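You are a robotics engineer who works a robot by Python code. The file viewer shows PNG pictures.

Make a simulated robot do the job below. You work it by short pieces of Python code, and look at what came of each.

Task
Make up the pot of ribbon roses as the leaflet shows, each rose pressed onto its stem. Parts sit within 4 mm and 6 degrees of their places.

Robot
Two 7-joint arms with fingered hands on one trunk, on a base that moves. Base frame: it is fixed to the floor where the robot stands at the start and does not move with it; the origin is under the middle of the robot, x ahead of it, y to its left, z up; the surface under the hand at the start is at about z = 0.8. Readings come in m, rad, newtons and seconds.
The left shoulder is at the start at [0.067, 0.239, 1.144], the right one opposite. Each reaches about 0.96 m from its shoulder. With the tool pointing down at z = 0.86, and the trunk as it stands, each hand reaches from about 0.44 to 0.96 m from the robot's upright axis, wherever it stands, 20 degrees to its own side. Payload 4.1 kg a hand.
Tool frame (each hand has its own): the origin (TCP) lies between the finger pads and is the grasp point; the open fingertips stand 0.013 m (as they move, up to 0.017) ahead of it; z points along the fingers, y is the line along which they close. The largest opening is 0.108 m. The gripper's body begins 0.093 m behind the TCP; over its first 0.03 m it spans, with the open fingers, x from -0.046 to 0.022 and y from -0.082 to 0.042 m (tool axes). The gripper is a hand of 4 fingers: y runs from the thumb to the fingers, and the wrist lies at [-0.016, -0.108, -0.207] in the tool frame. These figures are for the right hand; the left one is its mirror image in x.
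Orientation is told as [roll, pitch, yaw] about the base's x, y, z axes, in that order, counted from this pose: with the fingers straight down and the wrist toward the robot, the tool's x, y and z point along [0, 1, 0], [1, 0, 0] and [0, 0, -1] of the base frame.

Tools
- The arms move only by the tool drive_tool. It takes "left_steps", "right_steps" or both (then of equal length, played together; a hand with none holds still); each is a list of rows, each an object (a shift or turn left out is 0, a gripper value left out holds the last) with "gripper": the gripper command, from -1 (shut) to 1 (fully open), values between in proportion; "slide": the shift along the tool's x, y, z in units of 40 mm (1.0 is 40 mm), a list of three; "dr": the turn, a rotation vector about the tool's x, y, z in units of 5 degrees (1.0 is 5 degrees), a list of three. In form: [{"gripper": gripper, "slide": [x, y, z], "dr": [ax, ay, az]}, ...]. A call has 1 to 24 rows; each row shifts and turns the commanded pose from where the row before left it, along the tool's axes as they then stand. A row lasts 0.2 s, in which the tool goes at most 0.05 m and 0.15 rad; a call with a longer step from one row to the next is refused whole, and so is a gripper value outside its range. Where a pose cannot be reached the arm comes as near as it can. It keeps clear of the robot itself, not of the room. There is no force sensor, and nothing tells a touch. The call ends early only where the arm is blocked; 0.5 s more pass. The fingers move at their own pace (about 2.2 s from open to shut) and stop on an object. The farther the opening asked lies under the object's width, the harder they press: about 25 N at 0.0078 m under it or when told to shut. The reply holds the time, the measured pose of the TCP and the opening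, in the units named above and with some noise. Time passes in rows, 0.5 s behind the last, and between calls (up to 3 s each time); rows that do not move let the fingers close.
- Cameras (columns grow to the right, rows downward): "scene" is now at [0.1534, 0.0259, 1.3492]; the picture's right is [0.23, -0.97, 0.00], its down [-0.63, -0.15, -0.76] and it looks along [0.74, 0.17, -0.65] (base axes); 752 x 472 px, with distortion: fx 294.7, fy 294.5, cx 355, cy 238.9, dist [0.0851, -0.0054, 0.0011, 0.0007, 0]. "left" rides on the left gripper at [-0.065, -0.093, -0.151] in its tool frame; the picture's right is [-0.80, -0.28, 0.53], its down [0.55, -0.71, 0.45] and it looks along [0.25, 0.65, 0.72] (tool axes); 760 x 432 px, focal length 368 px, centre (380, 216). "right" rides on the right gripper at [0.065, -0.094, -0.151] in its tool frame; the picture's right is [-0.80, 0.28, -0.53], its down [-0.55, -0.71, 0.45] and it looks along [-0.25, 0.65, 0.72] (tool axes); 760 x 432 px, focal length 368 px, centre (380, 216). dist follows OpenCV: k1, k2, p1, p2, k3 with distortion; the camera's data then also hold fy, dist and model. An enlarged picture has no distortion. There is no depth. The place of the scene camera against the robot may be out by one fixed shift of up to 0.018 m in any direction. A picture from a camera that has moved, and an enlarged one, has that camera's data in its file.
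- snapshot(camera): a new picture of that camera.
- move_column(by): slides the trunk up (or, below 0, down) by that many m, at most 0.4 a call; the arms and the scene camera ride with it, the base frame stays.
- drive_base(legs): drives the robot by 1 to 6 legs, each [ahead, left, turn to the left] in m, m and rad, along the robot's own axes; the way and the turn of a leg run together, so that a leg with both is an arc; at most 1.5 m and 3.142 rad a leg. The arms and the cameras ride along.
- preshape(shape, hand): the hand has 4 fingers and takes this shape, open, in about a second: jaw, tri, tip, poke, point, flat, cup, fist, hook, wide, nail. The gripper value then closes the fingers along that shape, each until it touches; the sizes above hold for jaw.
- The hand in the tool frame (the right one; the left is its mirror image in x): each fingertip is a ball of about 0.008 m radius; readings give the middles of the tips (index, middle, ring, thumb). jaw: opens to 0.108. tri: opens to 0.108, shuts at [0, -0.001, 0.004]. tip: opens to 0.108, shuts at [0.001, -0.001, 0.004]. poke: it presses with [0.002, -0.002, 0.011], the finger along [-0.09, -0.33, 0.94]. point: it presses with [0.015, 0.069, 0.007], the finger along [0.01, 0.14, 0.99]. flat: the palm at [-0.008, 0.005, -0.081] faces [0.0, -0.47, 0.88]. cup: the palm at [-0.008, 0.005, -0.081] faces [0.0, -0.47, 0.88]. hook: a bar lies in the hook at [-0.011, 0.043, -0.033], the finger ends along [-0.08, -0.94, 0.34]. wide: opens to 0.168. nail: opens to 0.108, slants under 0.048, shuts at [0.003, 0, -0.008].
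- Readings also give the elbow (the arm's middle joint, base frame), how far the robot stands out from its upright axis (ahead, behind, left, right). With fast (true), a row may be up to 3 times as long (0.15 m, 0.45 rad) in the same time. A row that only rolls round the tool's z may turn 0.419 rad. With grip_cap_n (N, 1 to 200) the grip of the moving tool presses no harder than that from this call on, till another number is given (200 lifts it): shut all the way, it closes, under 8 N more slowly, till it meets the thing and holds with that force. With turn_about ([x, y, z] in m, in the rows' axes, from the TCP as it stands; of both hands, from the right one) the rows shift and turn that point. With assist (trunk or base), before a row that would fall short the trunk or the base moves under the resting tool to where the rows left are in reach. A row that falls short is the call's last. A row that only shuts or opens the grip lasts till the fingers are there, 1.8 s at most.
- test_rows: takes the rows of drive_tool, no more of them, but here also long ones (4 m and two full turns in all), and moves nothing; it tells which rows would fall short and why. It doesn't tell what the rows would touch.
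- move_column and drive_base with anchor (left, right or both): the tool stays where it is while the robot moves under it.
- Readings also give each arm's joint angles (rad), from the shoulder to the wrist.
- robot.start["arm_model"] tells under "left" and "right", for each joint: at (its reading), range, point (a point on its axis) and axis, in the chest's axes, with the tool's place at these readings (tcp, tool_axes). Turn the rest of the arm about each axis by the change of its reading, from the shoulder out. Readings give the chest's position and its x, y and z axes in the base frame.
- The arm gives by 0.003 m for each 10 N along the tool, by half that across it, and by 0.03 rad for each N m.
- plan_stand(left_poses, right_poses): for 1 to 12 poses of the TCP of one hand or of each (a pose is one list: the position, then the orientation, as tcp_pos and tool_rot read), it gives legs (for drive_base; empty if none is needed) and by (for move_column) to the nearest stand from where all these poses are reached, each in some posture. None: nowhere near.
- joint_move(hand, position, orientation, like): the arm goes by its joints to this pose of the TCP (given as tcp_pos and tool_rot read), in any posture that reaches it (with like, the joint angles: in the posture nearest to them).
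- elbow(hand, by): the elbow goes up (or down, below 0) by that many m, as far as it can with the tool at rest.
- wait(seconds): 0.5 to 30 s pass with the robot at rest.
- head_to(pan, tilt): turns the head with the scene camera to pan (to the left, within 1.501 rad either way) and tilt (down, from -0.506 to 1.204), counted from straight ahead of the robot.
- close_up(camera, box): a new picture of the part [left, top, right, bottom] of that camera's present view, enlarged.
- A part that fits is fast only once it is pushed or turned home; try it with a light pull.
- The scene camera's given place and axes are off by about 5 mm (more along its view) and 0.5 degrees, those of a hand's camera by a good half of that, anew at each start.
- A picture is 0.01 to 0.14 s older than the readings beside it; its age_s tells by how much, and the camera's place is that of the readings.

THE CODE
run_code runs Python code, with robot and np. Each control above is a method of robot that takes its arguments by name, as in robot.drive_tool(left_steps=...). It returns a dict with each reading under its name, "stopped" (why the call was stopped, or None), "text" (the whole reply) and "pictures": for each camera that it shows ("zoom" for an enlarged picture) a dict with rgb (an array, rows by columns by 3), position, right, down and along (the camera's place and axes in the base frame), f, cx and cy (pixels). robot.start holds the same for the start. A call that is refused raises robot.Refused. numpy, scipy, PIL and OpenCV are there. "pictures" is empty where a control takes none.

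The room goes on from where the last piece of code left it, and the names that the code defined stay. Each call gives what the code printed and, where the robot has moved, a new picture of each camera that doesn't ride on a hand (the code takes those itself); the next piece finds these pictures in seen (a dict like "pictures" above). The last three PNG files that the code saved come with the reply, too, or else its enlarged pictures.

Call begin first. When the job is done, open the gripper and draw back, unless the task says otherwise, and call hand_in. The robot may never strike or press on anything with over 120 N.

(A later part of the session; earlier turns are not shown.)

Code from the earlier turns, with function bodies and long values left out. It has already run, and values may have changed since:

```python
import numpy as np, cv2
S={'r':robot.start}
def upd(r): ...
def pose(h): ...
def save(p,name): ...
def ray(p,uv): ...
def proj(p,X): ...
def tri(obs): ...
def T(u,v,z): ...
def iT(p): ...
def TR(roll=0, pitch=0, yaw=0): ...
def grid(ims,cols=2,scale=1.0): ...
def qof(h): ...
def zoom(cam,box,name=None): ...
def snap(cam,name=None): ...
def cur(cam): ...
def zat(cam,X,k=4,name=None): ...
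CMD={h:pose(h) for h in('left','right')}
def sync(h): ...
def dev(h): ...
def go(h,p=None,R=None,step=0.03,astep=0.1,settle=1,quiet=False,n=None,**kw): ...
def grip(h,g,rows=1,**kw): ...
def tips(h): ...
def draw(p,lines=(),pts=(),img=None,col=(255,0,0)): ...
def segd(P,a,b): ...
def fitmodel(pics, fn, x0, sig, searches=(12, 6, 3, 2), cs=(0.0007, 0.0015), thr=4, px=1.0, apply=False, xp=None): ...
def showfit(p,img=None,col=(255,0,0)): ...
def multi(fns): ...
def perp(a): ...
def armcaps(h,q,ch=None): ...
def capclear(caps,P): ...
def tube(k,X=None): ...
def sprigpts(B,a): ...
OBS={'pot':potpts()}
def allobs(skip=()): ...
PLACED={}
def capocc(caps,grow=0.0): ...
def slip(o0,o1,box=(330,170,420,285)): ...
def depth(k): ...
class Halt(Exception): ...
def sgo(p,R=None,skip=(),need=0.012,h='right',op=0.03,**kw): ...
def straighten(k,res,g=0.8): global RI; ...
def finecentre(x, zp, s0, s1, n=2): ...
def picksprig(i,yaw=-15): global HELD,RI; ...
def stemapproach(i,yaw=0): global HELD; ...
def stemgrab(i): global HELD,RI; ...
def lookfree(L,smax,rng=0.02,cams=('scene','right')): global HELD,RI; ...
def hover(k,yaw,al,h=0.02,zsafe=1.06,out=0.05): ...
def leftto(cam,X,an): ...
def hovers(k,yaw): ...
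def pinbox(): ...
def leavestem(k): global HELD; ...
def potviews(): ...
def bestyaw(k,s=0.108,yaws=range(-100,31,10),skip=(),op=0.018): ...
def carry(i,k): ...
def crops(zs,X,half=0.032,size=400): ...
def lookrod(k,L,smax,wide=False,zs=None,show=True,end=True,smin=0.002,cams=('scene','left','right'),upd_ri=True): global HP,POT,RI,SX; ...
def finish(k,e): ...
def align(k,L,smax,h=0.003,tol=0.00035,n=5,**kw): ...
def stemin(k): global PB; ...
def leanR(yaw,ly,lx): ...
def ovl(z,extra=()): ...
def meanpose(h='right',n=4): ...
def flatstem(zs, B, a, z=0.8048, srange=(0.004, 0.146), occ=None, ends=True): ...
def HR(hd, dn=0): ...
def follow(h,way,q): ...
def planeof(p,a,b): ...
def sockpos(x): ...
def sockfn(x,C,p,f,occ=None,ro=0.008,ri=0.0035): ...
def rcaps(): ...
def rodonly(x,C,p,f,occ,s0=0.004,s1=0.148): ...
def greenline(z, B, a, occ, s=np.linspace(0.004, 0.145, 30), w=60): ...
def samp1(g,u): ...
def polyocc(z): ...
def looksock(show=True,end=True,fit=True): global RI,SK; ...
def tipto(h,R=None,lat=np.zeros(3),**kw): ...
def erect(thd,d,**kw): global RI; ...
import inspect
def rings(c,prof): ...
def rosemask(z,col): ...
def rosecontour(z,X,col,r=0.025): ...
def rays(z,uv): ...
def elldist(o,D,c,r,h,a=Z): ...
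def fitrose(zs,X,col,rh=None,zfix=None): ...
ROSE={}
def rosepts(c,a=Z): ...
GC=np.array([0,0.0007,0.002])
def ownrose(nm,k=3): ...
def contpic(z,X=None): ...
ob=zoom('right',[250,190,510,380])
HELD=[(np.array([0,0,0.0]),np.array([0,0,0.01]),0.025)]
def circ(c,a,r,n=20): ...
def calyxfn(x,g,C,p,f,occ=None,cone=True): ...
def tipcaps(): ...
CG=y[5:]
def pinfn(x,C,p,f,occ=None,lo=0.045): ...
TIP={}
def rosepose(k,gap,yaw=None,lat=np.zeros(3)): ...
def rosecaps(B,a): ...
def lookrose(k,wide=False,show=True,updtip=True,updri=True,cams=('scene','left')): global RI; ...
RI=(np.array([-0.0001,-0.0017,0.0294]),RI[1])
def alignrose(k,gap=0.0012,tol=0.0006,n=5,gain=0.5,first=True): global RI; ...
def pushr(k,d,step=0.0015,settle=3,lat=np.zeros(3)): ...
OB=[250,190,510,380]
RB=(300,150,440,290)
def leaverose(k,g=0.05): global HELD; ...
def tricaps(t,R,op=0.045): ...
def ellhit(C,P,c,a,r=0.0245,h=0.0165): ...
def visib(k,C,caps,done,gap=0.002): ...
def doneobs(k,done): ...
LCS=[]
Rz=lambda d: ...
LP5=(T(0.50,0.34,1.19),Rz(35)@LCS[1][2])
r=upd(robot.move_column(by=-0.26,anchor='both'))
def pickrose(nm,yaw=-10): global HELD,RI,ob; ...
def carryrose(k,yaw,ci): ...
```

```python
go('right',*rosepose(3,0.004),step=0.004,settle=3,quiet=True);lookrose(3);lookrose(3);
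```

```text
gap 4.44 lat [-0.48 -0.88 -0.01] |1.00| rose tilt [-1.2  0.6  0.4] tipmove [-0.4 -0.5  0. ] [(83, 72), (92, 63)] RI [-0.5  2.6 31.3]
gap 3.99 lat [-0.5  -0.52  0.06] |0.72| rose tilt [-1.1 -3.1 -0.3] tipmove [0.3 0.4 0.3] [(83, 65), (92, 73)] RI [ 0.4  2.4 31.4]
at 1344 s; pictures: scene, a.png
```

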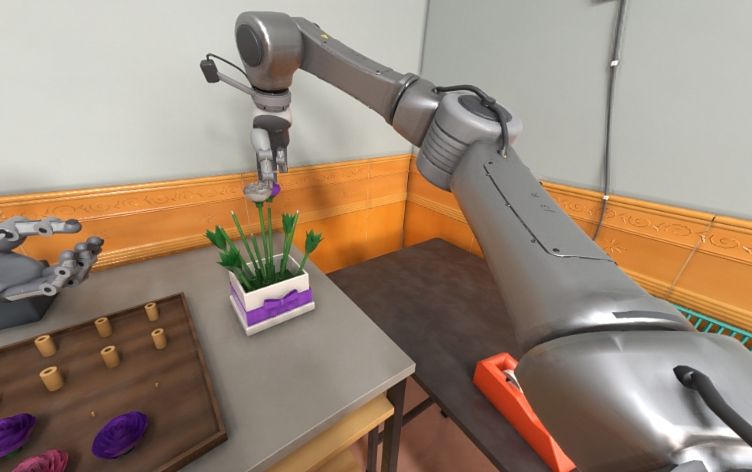

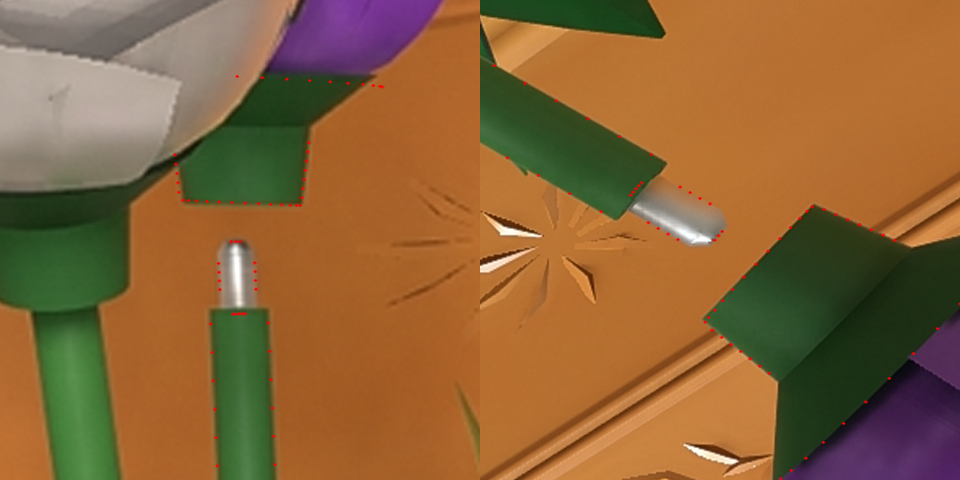

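```python
exec(inspect.getsource(lookrose).replace('.015,.015','.003,.003'),globals())
def seatrose(k):
    cr=[]
    for tr in range(3):
        g,lat=alignrose(k,n=4,first=tr>0)
        if np.linalg.norm(lat)>0.001: continue
        cr=[S['crop']];o0=zoom('right',OB);d0=pushr(k,0,settle=0)
        dv=pushr(k,g+0.003,lat=-lat*0.4);g,lat=lookrose(k,updtip=False,updri=False);cr.append(S['crop']);print('   dv',d0,dv,slip(o0,zoom('right',OB),RB))
        if g<-0.0012 and np.linalg.norm(lat)<0.0009: break
        pushr(k,-0.005)
    else: raise Halt('did not enter')
    for i in range(4):
        dv=pushr(k,0.0025);sl=slip(o0,zoom('right',OB),RB);g0=g;g,lat=lookrose(k,updtip=False,updri=False);print('   dv',dv,sl,S['r']['right_opening'])
        if g0<-0.0064 or dv-d0>3.5 or np.hypot(*sl[:2])>14: break
    cr.append(S['crop']);save(cv2.resize(np.vstack(cr),None,fx=0.75,fy=0.75),'a.png')
    return g
seatrose(3)
```

```text
gap 0.63 lat [-0.64  0.05  0.2 ] |0.67| rose tilt [-0.  -0.1 -0. ] tipmove [0.1 0.1 0.8] [(81, 77), (89, 58)] RI [ 0.4  1.6 31.2]
gap 0.82 lat [ 0.01 -0.35 -0.06] |0.35| rose tilt [-0. -0.  0.] tipmove [-0.   0.2  0.1] [(81, 75), (89, 66)] RI [ 0.3  2.  31.6]
gap -2.87 lat [ 0.11 -0.35 -0.09] |0.38| rose tilt [ 0.1  0.2 -0. ] tipmove [-0.1 -0.2  0.1] [(76, 70), (83, 61)] RI [ 0.   2.1 31.4]
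   dv -0.2 -2.3 (2, -1, 0.96)
gap -5.29 lat [-0.27 -0.28  0.03] |0.39| rose tilt [ 0.2  0.  -0. ] tipmove [-0.1 -0.   0.1] [(75, 71), (81, 57)] RI [ 0.1  1.6 31.3]
   dv -1.3 (2, -2, 0.98) 0.0391
gap -6.22 lat [-0.34  0.06  0.11] |0.36| rose tilt [ 0.2  0.1 -0.1] tipmove [-0.4  0.   0. ] [(69, 66), (74, 51)] RI [ 0.3  1.2 30. ]
   dv -0.8 (3, -2, 0.95) 0.0391
gap -10.75 lat [0.76 3.41 0.42] |3.52| rose tilt [-0.5  1.   0.3] tipmove [ 0.3 -1.3 -0. ] [(67, 36), (72, 22)] RI [ 2.9  2.  31.6]
   dv -1.6 (41, -54, 0.42) 0.0261
at 1355 s; pictures: scene, a.png
```

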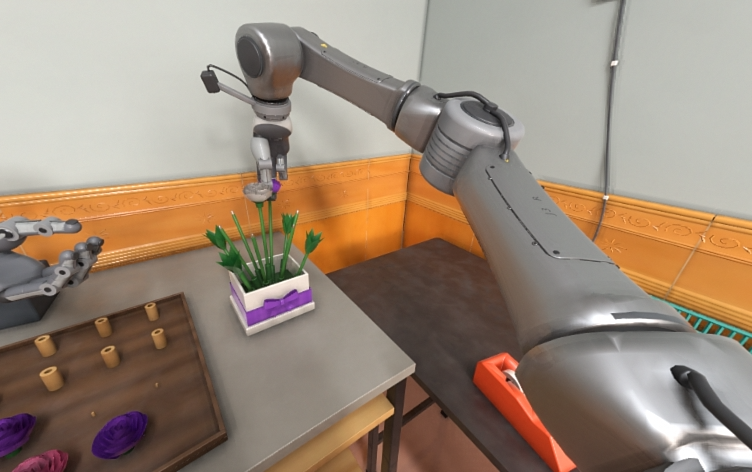

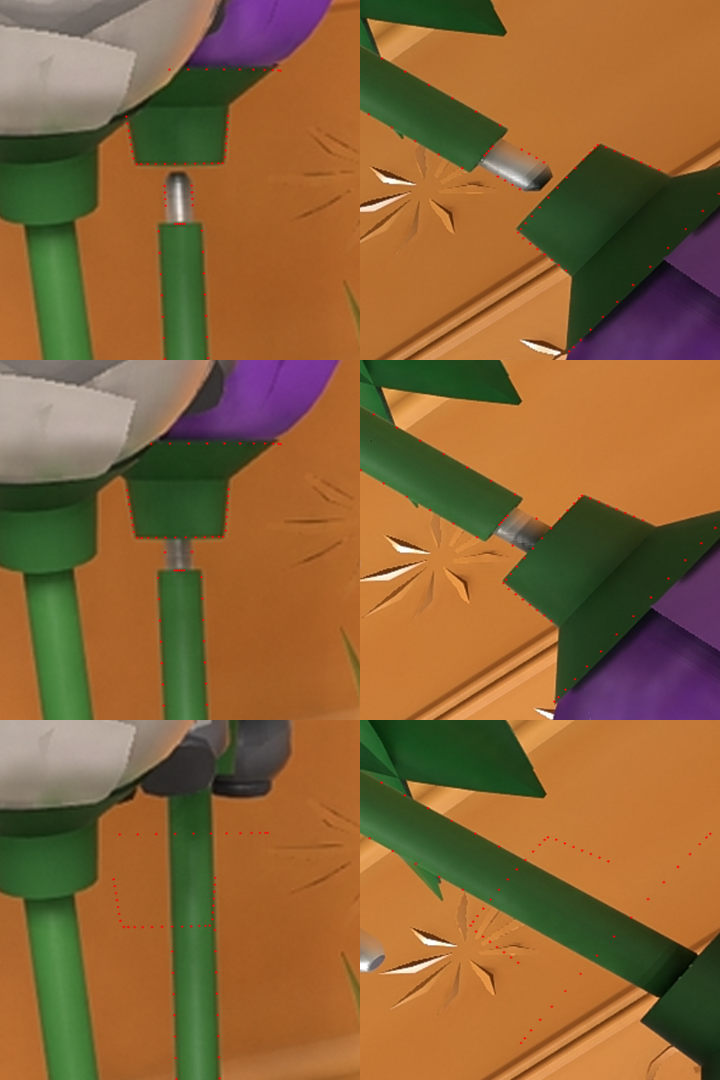

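```python
print(S['r']['right_opening'],tips('right'))
Xq=TIP[3][0];zat('scene',Xq-[0,0,0.03],5,'a.png');zat('left',Xq-[0,0,0.02],2.2,'b.png');zoom('right',OB,'c.png');
```

```text
0.0261 [[  8.2  18.    4.2]
 [ -9.3  18.5   3.6]
 [-27.   -3.8 -70.7]
 [ -0.1 -18.3   2. ]]
at 1355 s; pictures: a.png, b.png, c.png
```

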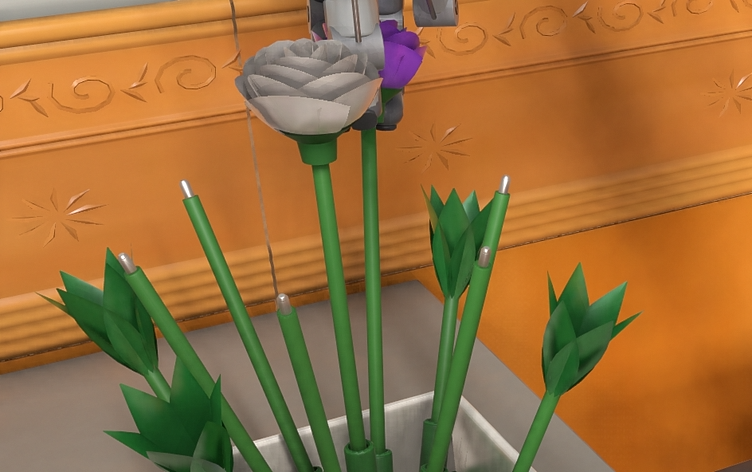

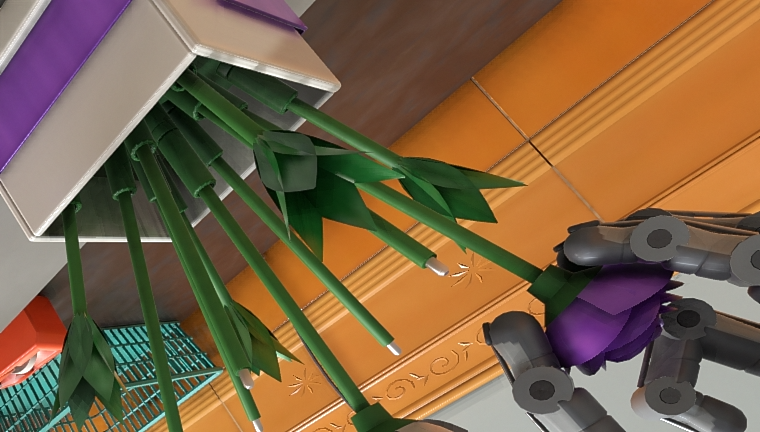

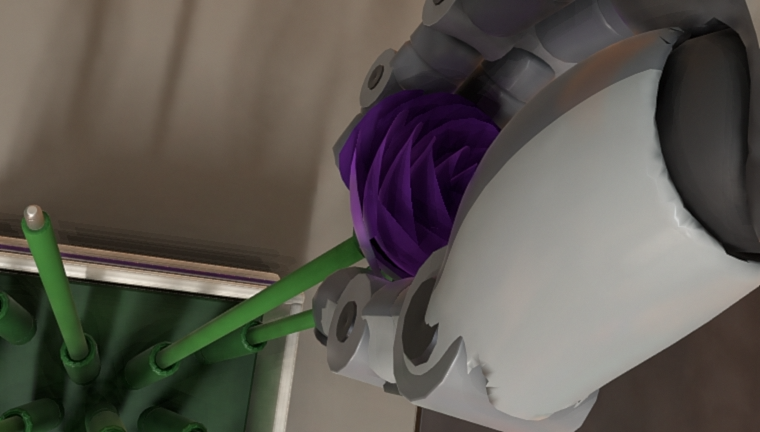

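```python
def risen(k,rng=(-0.006,0.026),z=None):
    # how far the rose's foot stands above its seat, from the left camera (silhouette match along the axis)
    Sx,a=TIP[k];z=z or zat('left',Sx+a*0.008,5);C=z['position'];m=np.cross(a,Sx-C);m/=np.linalg.norm(m)
    im=z['rgb'].astype(np.float32);g=(im[...,1]-np.maximum(im[...,0],im[...,2]))/(im.sum(2)/3+10);ss=np.arange(rng[0],rng[1],0.0002);out=[]
    for off in(0.0044,-0.0044):
        v=samp1(g,proj(z,Sx+np.outer(ss,a)+m*off));out.append(round(float(ss[np.argmax(v>0.15)]*1000),1))
    return out,z
o,z=risen(3);print(o);save(draw(z,[[TIP[3][0],TIP[3][0]+TIP[3][1]*0.02]]),'a.png')
p,R=CMD['right'];print(capclear(tricaps(p-TIP[3][1]*0.017,R,0.026),allobs(['S3'])),capclear(tricaps(p-TIP[3][1]*0.017,R,0.052),allobs(['S3'])))
```

```text
[17.4, 17.6]
0.006859464884424045 0.007141567029742401
at 1355 s; pictures: a.png
```

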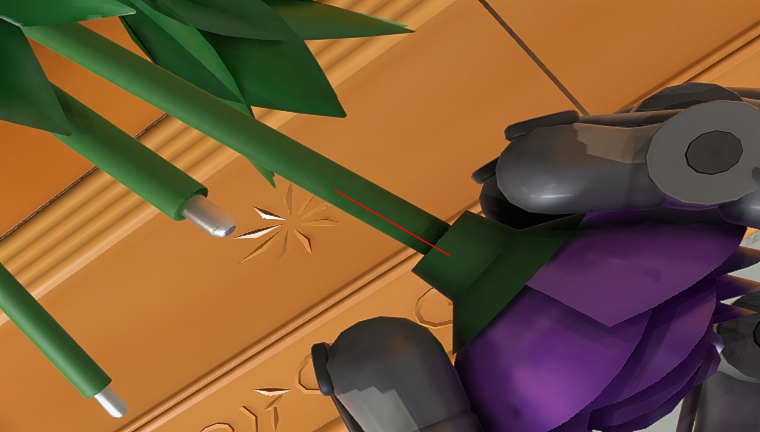

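```python
print(pushr(3,0.009,step=0.002,settle=2),risen(3)[0],S['r']['right_opening'])
o,z=risen(3)
print(pushr(3,np.mean(o)/1000+0.0005,step=0.002,settle=2));o,z=risen(3);print(o,S['r']['right_opening']);save(draw(z,[[TIP[3][0],TIP[3][0]+TIP[3][1]*0.02]]),'a.png');zat('scene',Xq-[0,0,0.03],5,'b.png');
```

```text
-0.9 [9.4, 9.6] 0.0208
-1.9
[7.0, 4.2] 0.0151
at 1358 s; pictures: scene, a.png, b.png
```

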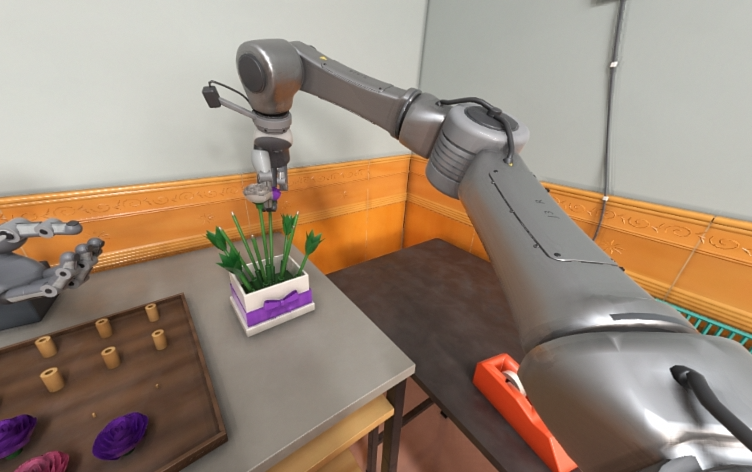

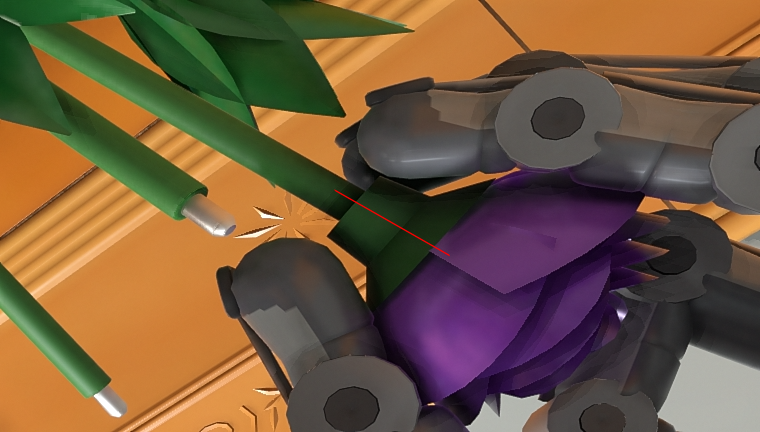

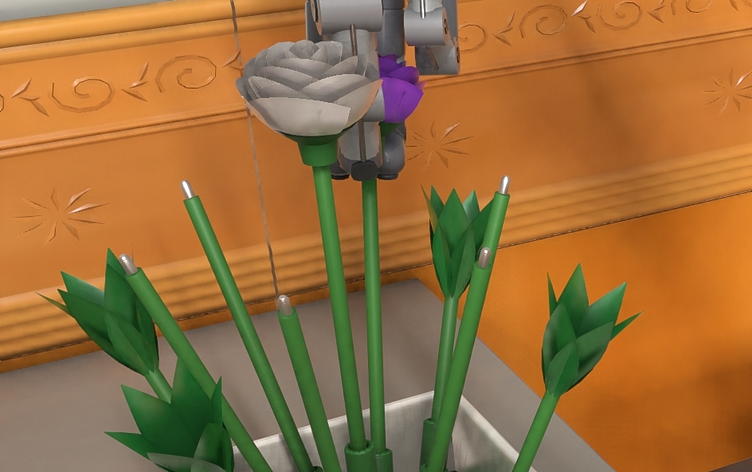

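```python
grip('right',-0.45,rows=2);print(S['r']['right_opening'],risen(3)[0])
grip('right',-0.07,rows=3);o,z=risen(3);print(S['r']['right_opening'],o);save(draw(z,[[TIP[3][0],TIP[3][0]+TIP[3][1]*0.02]]),'a.png');zat('scene',Xq-[0,0,0.03],5,'b.png');zat('left',Xq+[0,0,0.02],2.8,'c.png');
```

```text
0.0281 [1.0, 0.8]
0.0489 [1.0, 0.8]
at 1361 s; pictures: scene, a.png, b.png, c.png
```

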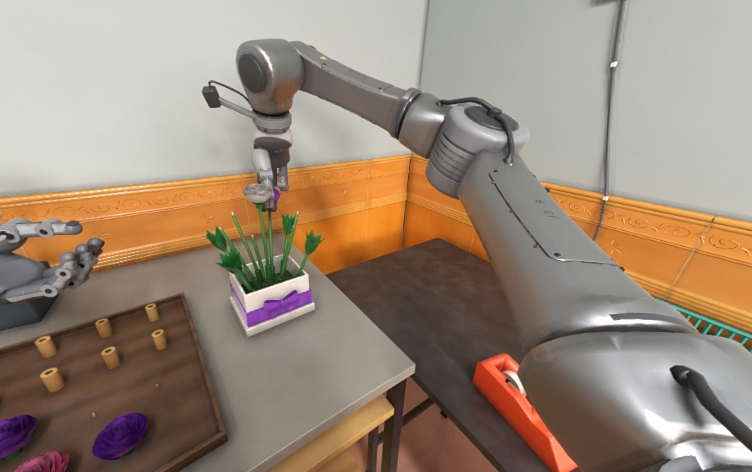

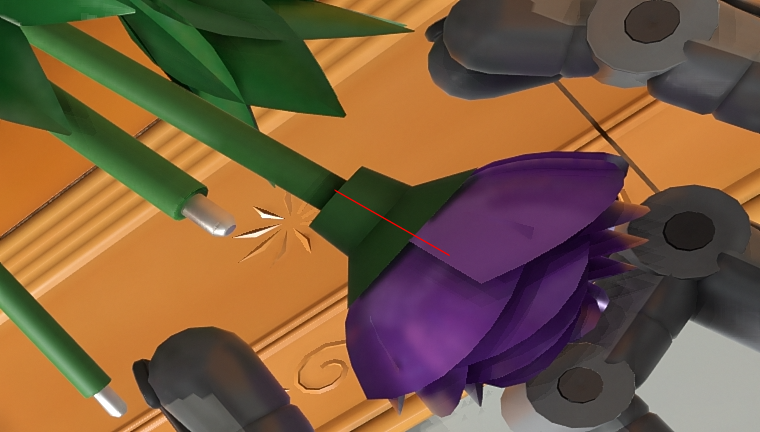

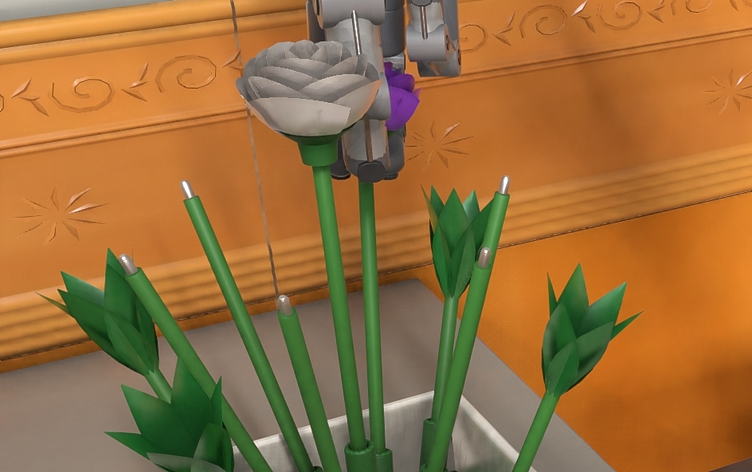

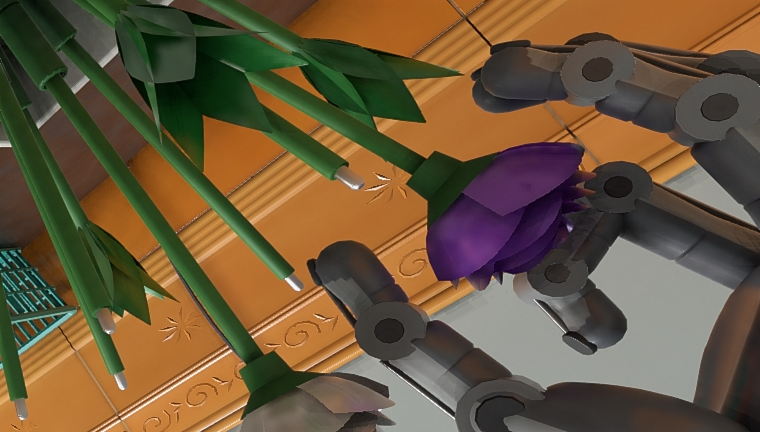

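```python
grip('right',0.05,rows=2);print(S['r']['right_opening'])
go('right',CMD['right'][0]+TIP[3][1]*0.026,step=0.005,settle=1,quiet=True);print(risen(3)[0])
leaverose(3);o,z=risen(3);print(o)
save(grid([zat('scene',T(0.647,-0.29,0.98),4)['rgb'],zat('left',T(0.647,-0.29,0.98),2.2)['rgb']],2,0.8),'b.png')
```

```text
0.0546
[1.2, 0.8]
open 0.0546
[1.2, 0.8]
at 1367 s; pictures: scene, b.png
```

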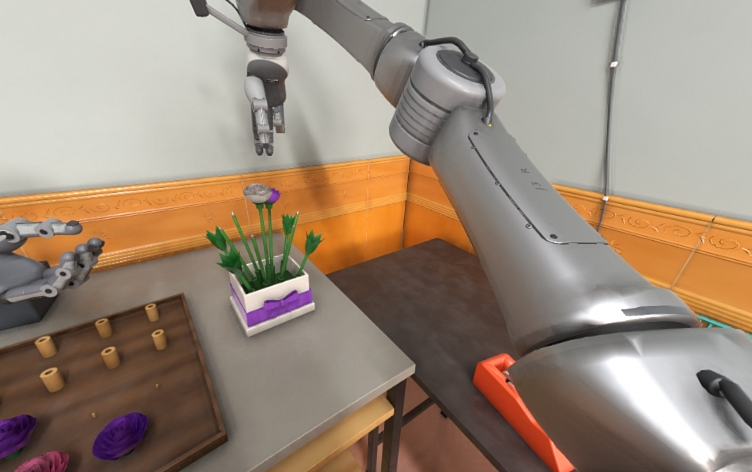

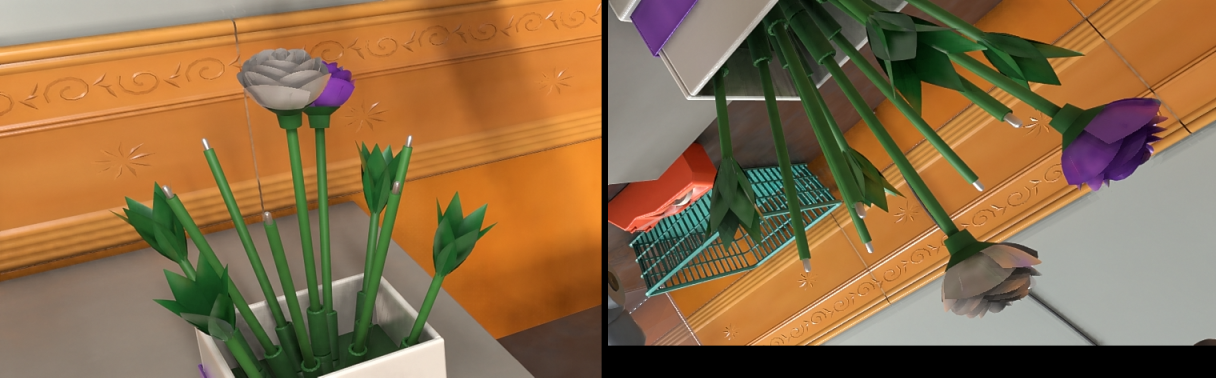

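```python
GC=np.array([0,0.0007,0.0045])
src=inspect.getsource(pickrose).replace("r=grip('right',-1,rows=4,grip_cap_n=6)","r=grip('right',0.0365/0.054-1,rows=6,grip_cap_n=8)").replace("RI=(np.array([0,0,0.0305])","RI=(np.array([0,0,0.033])")
exec(src,globals())
def leftpark():
    sgo(T(0.58,0.15,1.12),h='left',need=0.03,settle=0,quiet=True);sgo(*LP5,h='left',need=0.03,settle=0,quiet=True)
def totray(nm,yaw=-10):
    p=CMD['right'][0];sgo(np.r_[p[:2],max(p[2],1.11)],op=0.06,settle=0,quiet=True)
    sgo(T(0.57,-0.12,1.11),TR(0,0,yaw),op=0.06,settle=0,quiet=True)
leftpark();upd(robot.head_to(pan=-0.15,tilt=0.45));totray('K1',-15);pickrose('K1',-15)
```

```text
dev right [ 1.9 -0.8 -3.1] [ 0.  1. -2.]
[0.5517 0.1066 0.837 ] [-0.6  0.2 34. ] [0.39]
[0.9 1.2 5.6] [0.58]
0.0388 [[9.5, 26.0, 4.5], [-8.8, 28.1, 3.9], [-2.2, -28.7, 2.8]] (-4, 7, 0.76)
(0, 0, 0.93) 0.0387
at 1390 s; pictures: scene, b.png
```

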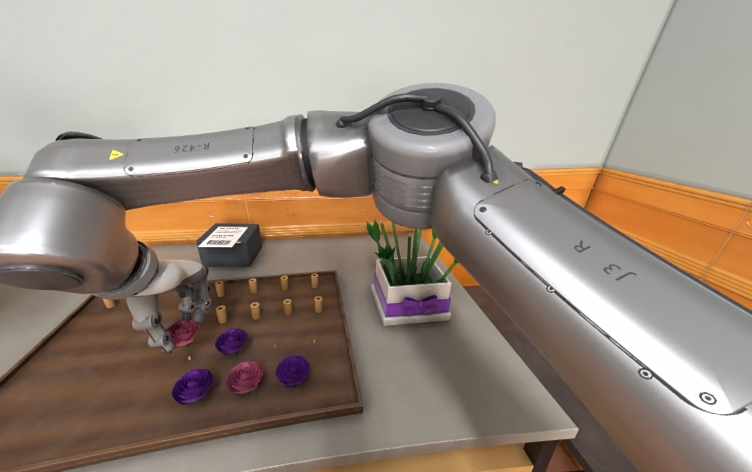

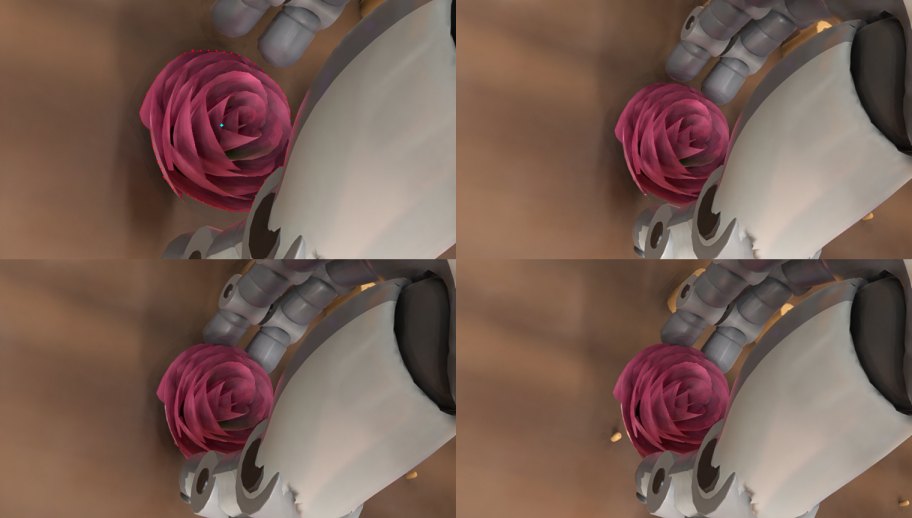

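```python
upd(robot.wait(seconds=2));sl=slip(ob,zoom('right',OB),RB);print(sl,capclear(armcaps('right',qof('right')),allobs()),qof('right'))
if np.hypot(*sl[:2])<3:
    sgo(T(0.56,0.03,1.02),op=0.045,settle=0,quiet=True);sgo(T(0.57,-0.08,1.10),op=0.045,settle=0,quiet=True)
    carryrose(4,-20,1);print(slip(ob,zoom('right',OB),RB))
```

```text
(1, 0, 0.94) 0.1386460525487706 [ 2.019  0.213 -1.466  1.318 -1.759  1.552 -1.361]
[ 1.714  1.384 -1.22   1.506 -1.489  1.347 -2.15 ]
gap 12.41 lat [-1.31  2.75  0.95] |3.19| rose tilt [-1.4 -0.9 -0.3] tipmove [2.1 0.5 0.3] [(81, 35), (99, 51)] RI [ 4.  -0.1 34.4]
(-42, 70, 0.26)
at 1406 s; pictures: scene, a.png
```

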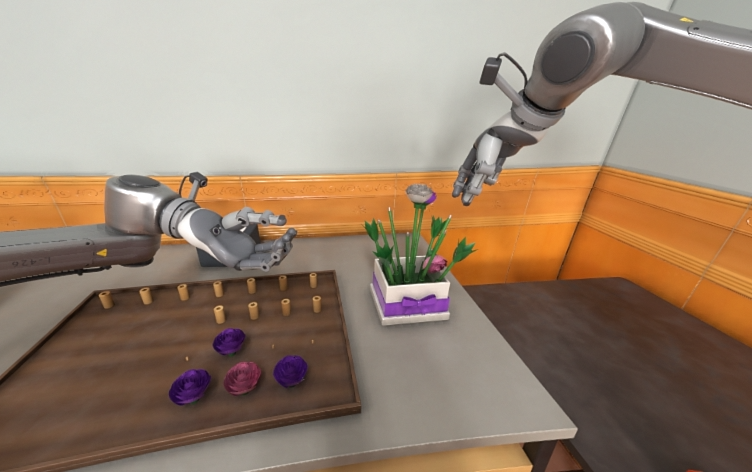

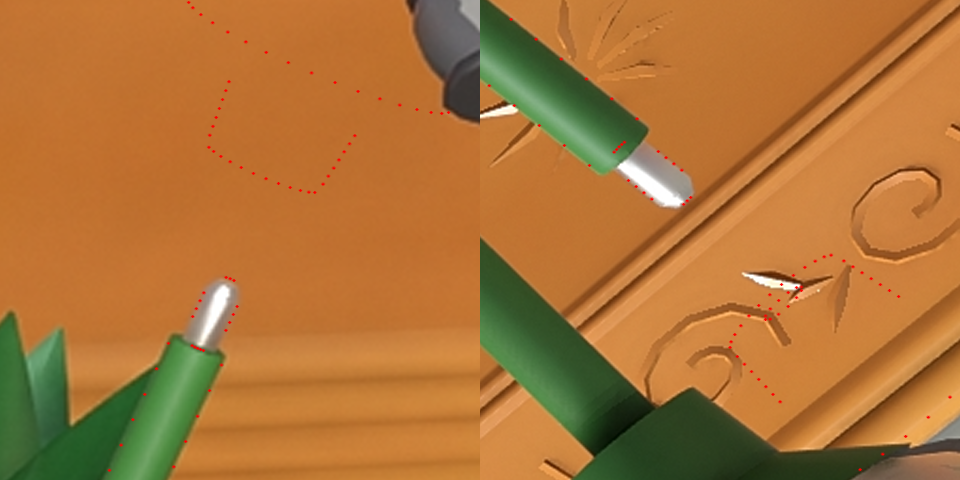

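```python
HELD=[];print(S['r']['right_opening'],tips('right'))
za=zoom('scene',[370,210,500,292],'a.png');zb=snap('right','b.png');zc=snap('left','c.png')
```

```text
0.0358 [[  8.7  25.1   4.2]
 [ -9.1  24.9   3.6]
 [-26.8  -7.6 -59.3]
 [ -2.3 -26.4   2.7]]
at 1406 s; pictures: a.png, b.png, c.png
```

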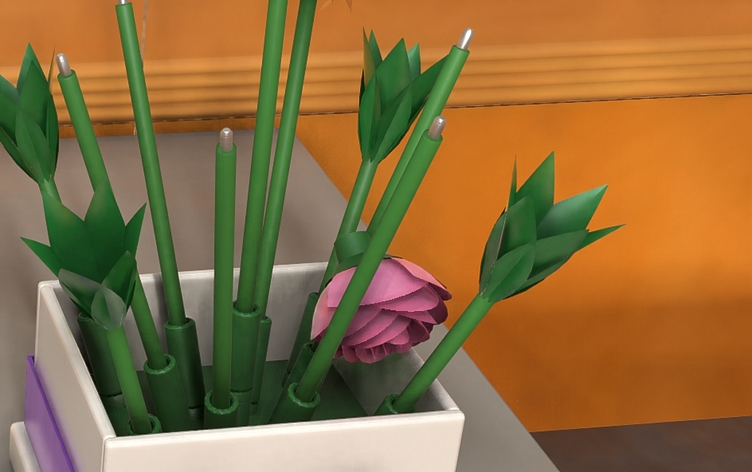

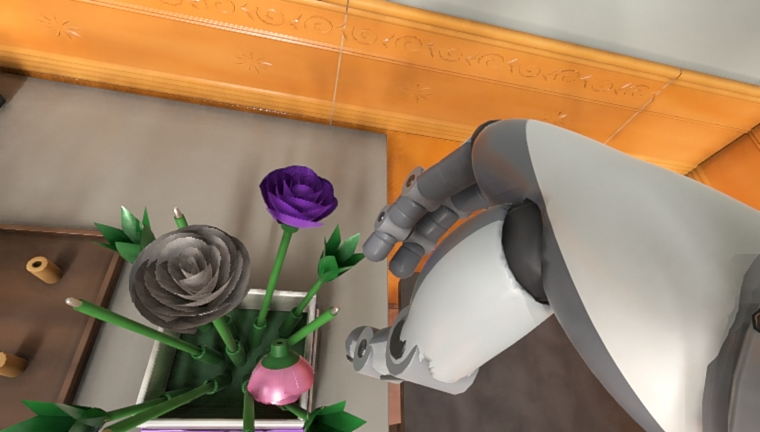

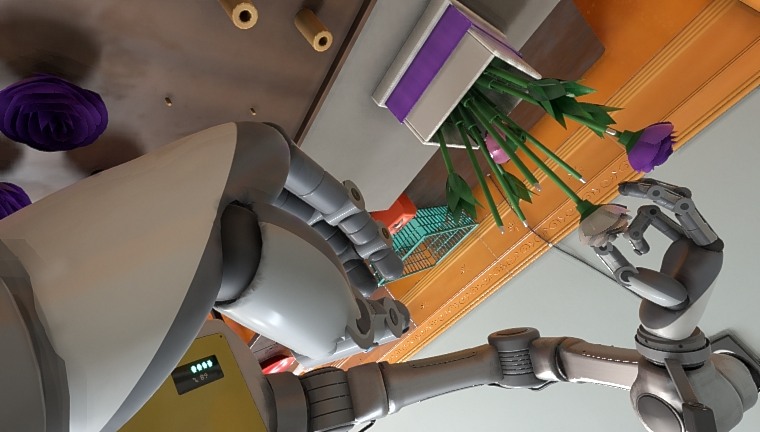

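```python
Xf,e=tri([(za,(382,305)),(zb,(283,378)),(zc,(497,148))]);print(iT(Xf),e)
zs=[zat('scene',Xf,6),zat('right',Xf,4),zat('left',Xf,6)]
for z,n in zip(zs,'abc'): save(z,n+'.png')
```

```text
[ 0.6208 -0.3312  0.9109] [1.42, 3.31, 4.12]
at 1406 s; pictures: a.png, b.png, c.png
```

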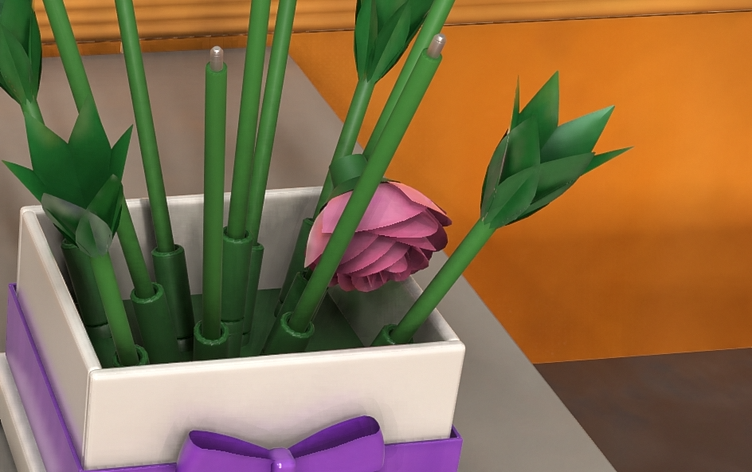

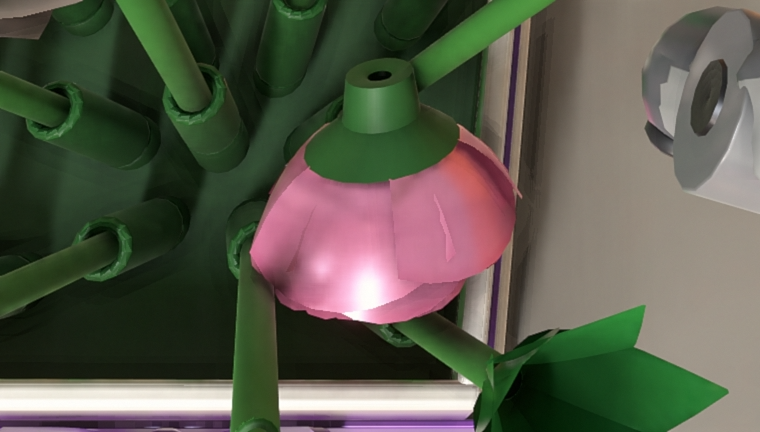

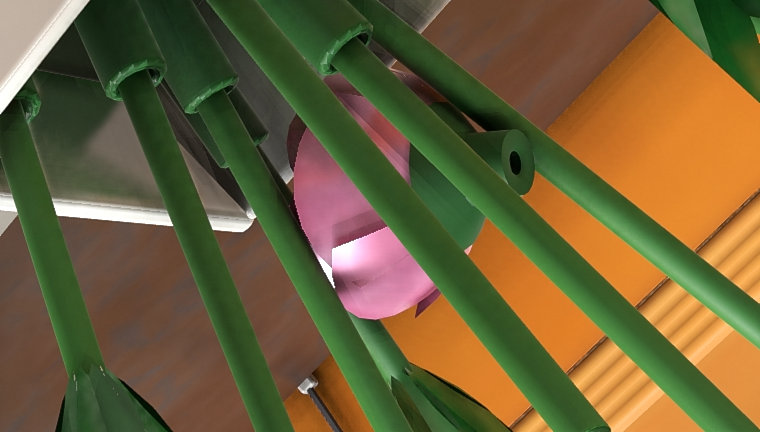

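```python
s,r_,l=zs
Bf,e=tri([(r_,(380,75)),(l,(516,162))]);print('hole',iT(Bf),e)
af=Xf-Bf;af/=np.linalg.norm(af);print(iT(af))
def axfrom(x,a0): 
    e1,e2=perp(a0);a=a0+e1*x[3]+e2*x[4];return x[:3],a/np.linalg.norm(a)
def calyx2(B,a,C,f,occ):
    r0,rh,r1,h1,r2,h2=CG;E=[];el=(C-B)@a/np.linalg.norm(C-B)
    P,Tn,D=circ(B,a,r0,24);E.append([P,Tn,D,np.full(24,el<-0.1),'rgb',None])
    P,Tn,D=circ(B,a,rh,12);E.append([P,Tn,D,np.full(12,el<-0.2),'lum',1])
    P,Tn,D=circ(B+a*h2,a,r2,36);near=np.einsum('ij,ij->i',D,C-P)/np.linalg.norm(C-B);E.append([P,Tn,D+a*0.5,near>-0.1,'green',-1])
    if f:
        for e in E: e[3]=e[3]&~occ(C,e[0])
    return E
oc=capocc([c for k,v in PLACED.items() for c in v],0.001)
for z in zs: z['cs']=(0.001,0.002)
y,info=fitmodel([r_,l],multi(lambda x,C,p,f:calyx2(*axfrom(x,af),C,f,oc)),np.r_[Bf,0,0],[.002]*3+[.2,.2],searches=(20,10,4))
Bf,af=axfrom(y,af);print(iT(Bf),iT(af),info);Cf=Bf+af*0.028;print('bloom centre',iT(Cf))
save(showfit(r_),'a.png')
for k in(4,5):
    Sx,a=TIP[k];print(k,[iT(Sx-a*d).round(4).tolist() for d in(0.1,0.08,0.06,0.0)],segd(Cf[None],Sx,Sx-a*0.12),segd((Bf+af*0.004)[None],Sx,Sx-a*0.12))
M_,a=tube(9);print(iT(M_),iT(a),segd(Cf[None],M_,M_+a*0.1));P=np.array([iT(p) for p in OBS['L9']]);print(P.min(0),P.max(0))
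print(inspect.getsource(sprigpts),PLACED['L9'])
save(draw(s,[[TIP[k][0],TIP[k][0]-TIP[k][1]*0.11] for k in(4,5,6)]+[[M_,M_+a*0.1]],list(OBS['L9'])+[Cf,Bf]),'b.png')
```

```text
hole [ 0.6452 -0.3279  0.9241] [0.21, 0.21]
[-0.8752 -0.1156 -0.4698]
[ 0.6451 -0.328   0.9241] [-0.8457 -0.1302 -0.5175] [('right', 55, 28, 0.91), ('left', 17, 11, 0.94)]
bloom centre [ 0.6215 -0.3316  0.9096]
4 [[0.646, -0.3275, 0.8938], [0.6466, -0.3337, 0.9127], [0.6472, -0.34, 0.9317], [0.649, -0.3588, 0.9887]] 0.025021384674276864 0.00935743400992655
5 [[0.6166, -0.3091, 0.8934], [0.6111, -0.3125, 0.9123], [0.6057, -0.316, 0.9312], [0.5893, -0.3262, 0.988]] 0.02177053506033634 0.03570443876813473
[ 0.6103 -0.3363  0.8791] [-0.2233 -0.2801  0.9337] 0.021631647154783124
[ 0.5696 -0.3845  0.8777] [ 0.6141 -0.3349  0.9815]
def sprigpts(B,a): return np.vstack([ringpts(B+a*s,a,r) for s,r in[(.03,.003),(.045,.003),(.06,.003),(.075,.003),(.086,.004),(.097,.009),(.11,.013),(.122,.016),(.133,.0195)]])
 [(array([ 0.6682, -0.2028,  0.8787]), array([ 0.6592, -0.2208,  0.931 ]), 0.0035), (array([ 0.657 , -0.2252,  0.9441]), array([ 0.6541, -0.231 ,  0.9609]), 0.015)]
at 1406 s; pictures: a.png, b.png
```

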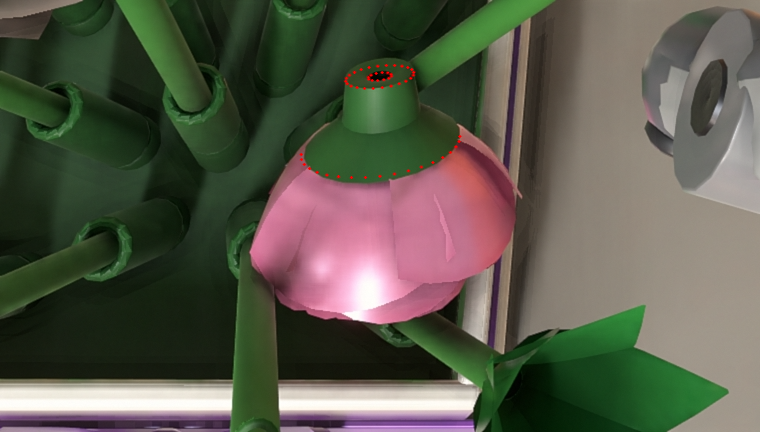

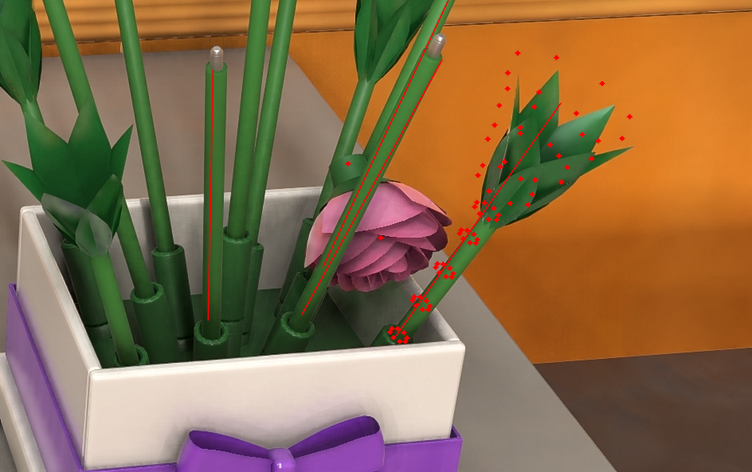

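```python
OBS['fallen']=rosepts(Cf,af)
go('right',CMD['right'][0]+TIP[4][1]*0.04,step=0.015,settle=0,quiet=True)
sgo(T(0.60,-0.36,1.11),TR(0,0,-8),op=0.05,settle=0,quiet=True)
upd(robot.preshape(shape='tip',hand='right'));r=grip('right',0.05/0.054-1,rows=3);print(r['right_opening'],tips('right').tolist())
p,R=CMD['right'];Xh=p-R[:,2]*0.05
HV=[(zat('left',Xh,2.8),pose('right')),(zat('scene',Xh,3.5),pose('right'))]
sgo(p,TR(0,0,-65),op=0.05,settle=3,quiet=True)
HV+=[(zat('left',Xh,2.8),pose('right')),(zat('scene',Xh,3.5),pose('right'))]
save(HV[0][0],'a.png');save(HV[1][0],'b.png');save(HV[3][0],'c.png')
```

```text
0.0498 [[-0.4, 32.2, 3.9], [-10.4, -3.9, -51.5], [-26.599999999999998, -7.4, -59.4], [-3.5, -32.2, 2.2]]
at 1415 s; pictures: scene, a.png, b.png, c.png
```

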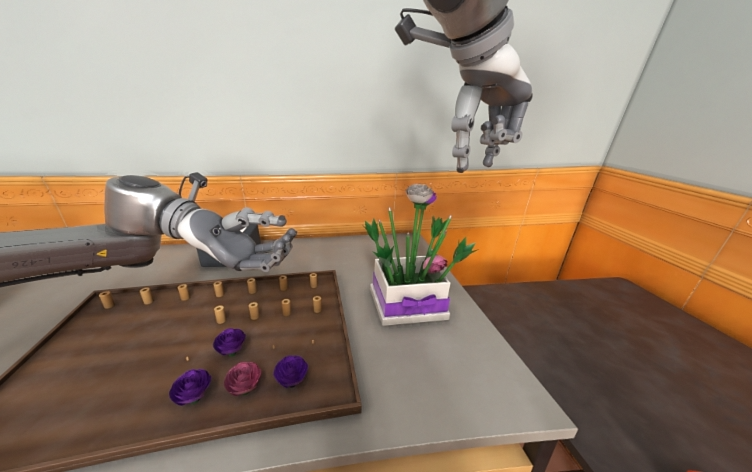

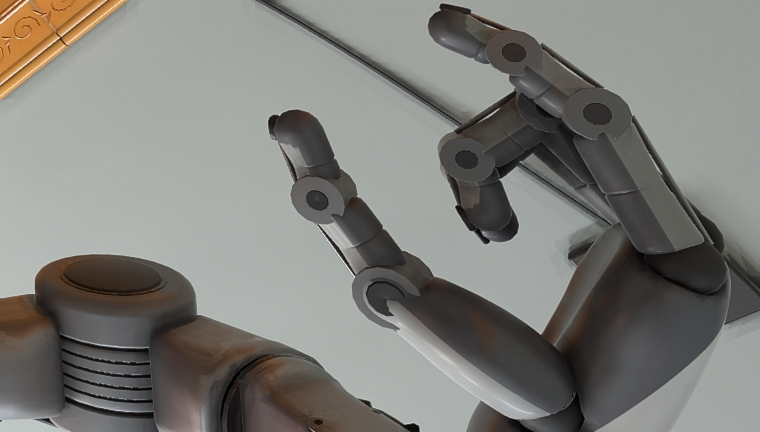

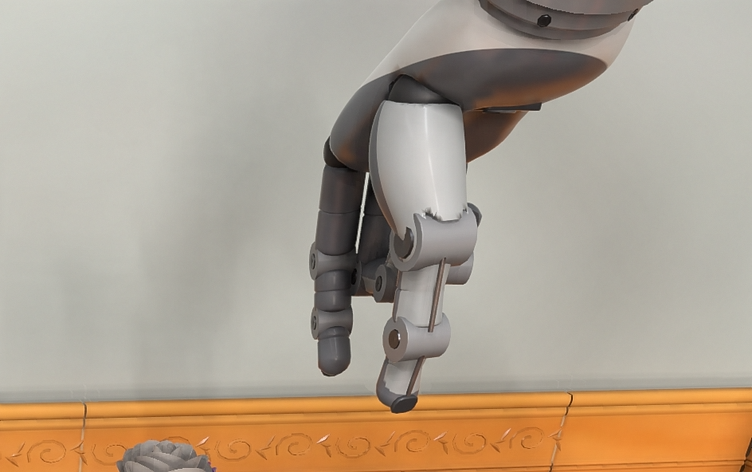

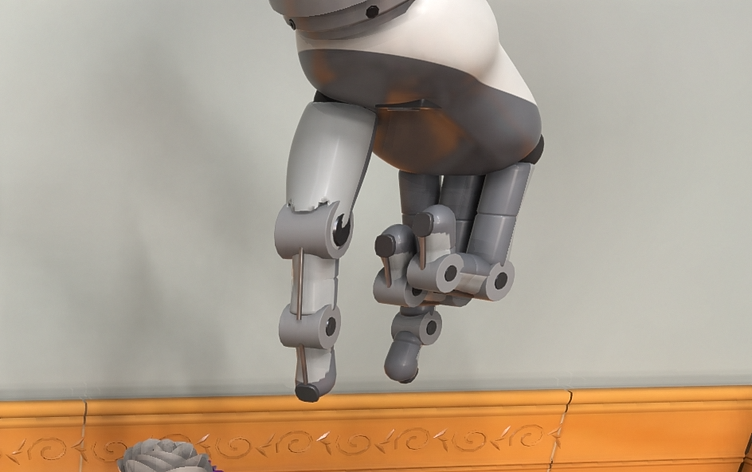

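```python
def tray_(i,uv):
    z,(t,R)=HV[i];o,d=ray(z,uv);return R.T@(o-t),R.T@d
def ttri(obs):
    A=np.zeros((3,3));b=np.zeros(3);rs=[tray_(*o) for o in obs]
    for o,d in rs: M=np.eye(3)-np.outer(d,d);A+=M;b+=M@o
    X=np.linalg.solve(A,b);return (X*1000).round(1),[round(float(np.linalg.norm(np.cross(X-o,d)))*1000,1) for o,d in rs]
for n,o in{'iDIP':[(0,(513,53)),(1,(315,323))],'iPIP':[(0,(597,114)),(1,(313,263))],'tIP':[(0,(317,200)),(1,(396,337))],'tMCP':[(0,(383,298)),(1,(408,243))],'mDIP':[(0,(466,160)),(1,(381,283))],'itip':[(0,(452,30)),(1,(334,358)),(3,(402,366))],'ttip':[(0,(298,134)),(1,(397,391)),(3,(316,378))],'iMCP':[(0,(685,262)),(1,(345,150))],'tbase':[(0,(555,400)),(1,(420,98)),(3,(338,103))]}.items(): print(n,*ttri(o))
def onx(i,uv,x): o,d=tray_(i,uv);return ((o+d*(x-o[0])/d[0])*1000).round(1)
print('rDIP',onx(3,(451,273),-0.036),'rPIP',onx(3,(501,281),-0.037),'rMCP',onx(3,(515,155),-0.030),'mPIP',onx(0,(535,115),-0.001),'tMCP-',onx(3,(341,231),-0.018),'tIP-',onx(3,(331,326),-0.014))
save(HV[2][0],'a.png')
```

```text
iDIP [ 10.8  37.4 -10.1] [0.2, 0.2]
iPIP [ 14.9  41.9 -36.5] [0.5, 0.5]
tIP [  7.7 -45.7 -18.3] [0.2, 0.2]
tMCP [ 12.4 -50.4 -54.1] [0.2, 0.2]
mDIP [ -1.6   1.  -32.8] [0.0, 0.0]
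itip [ 0.2 29.9  5.2] [1.6, 1.6, 2.1]
ttip [ -2.9 -35.4   4. ] [2.0, 1.7, 2.0]
iMCP [ 13.3  28.7 -83.9] [0.1, 0.1]
tbase [  10.2  -30.3 -102.1] [1.3, 0.8, 2.0]
rDIP [-36.  -3. -40.] rPIP [-37.   32.8 -35. ] rMCP [-30.   33.5 -82.6] mPIP [ -1.   27.6 -31.5] tMCP- [-18.  -52.5 -56.1] tIP- [-14.  -43.1 -19.4]
at 1415 s; pictures: a.png
```

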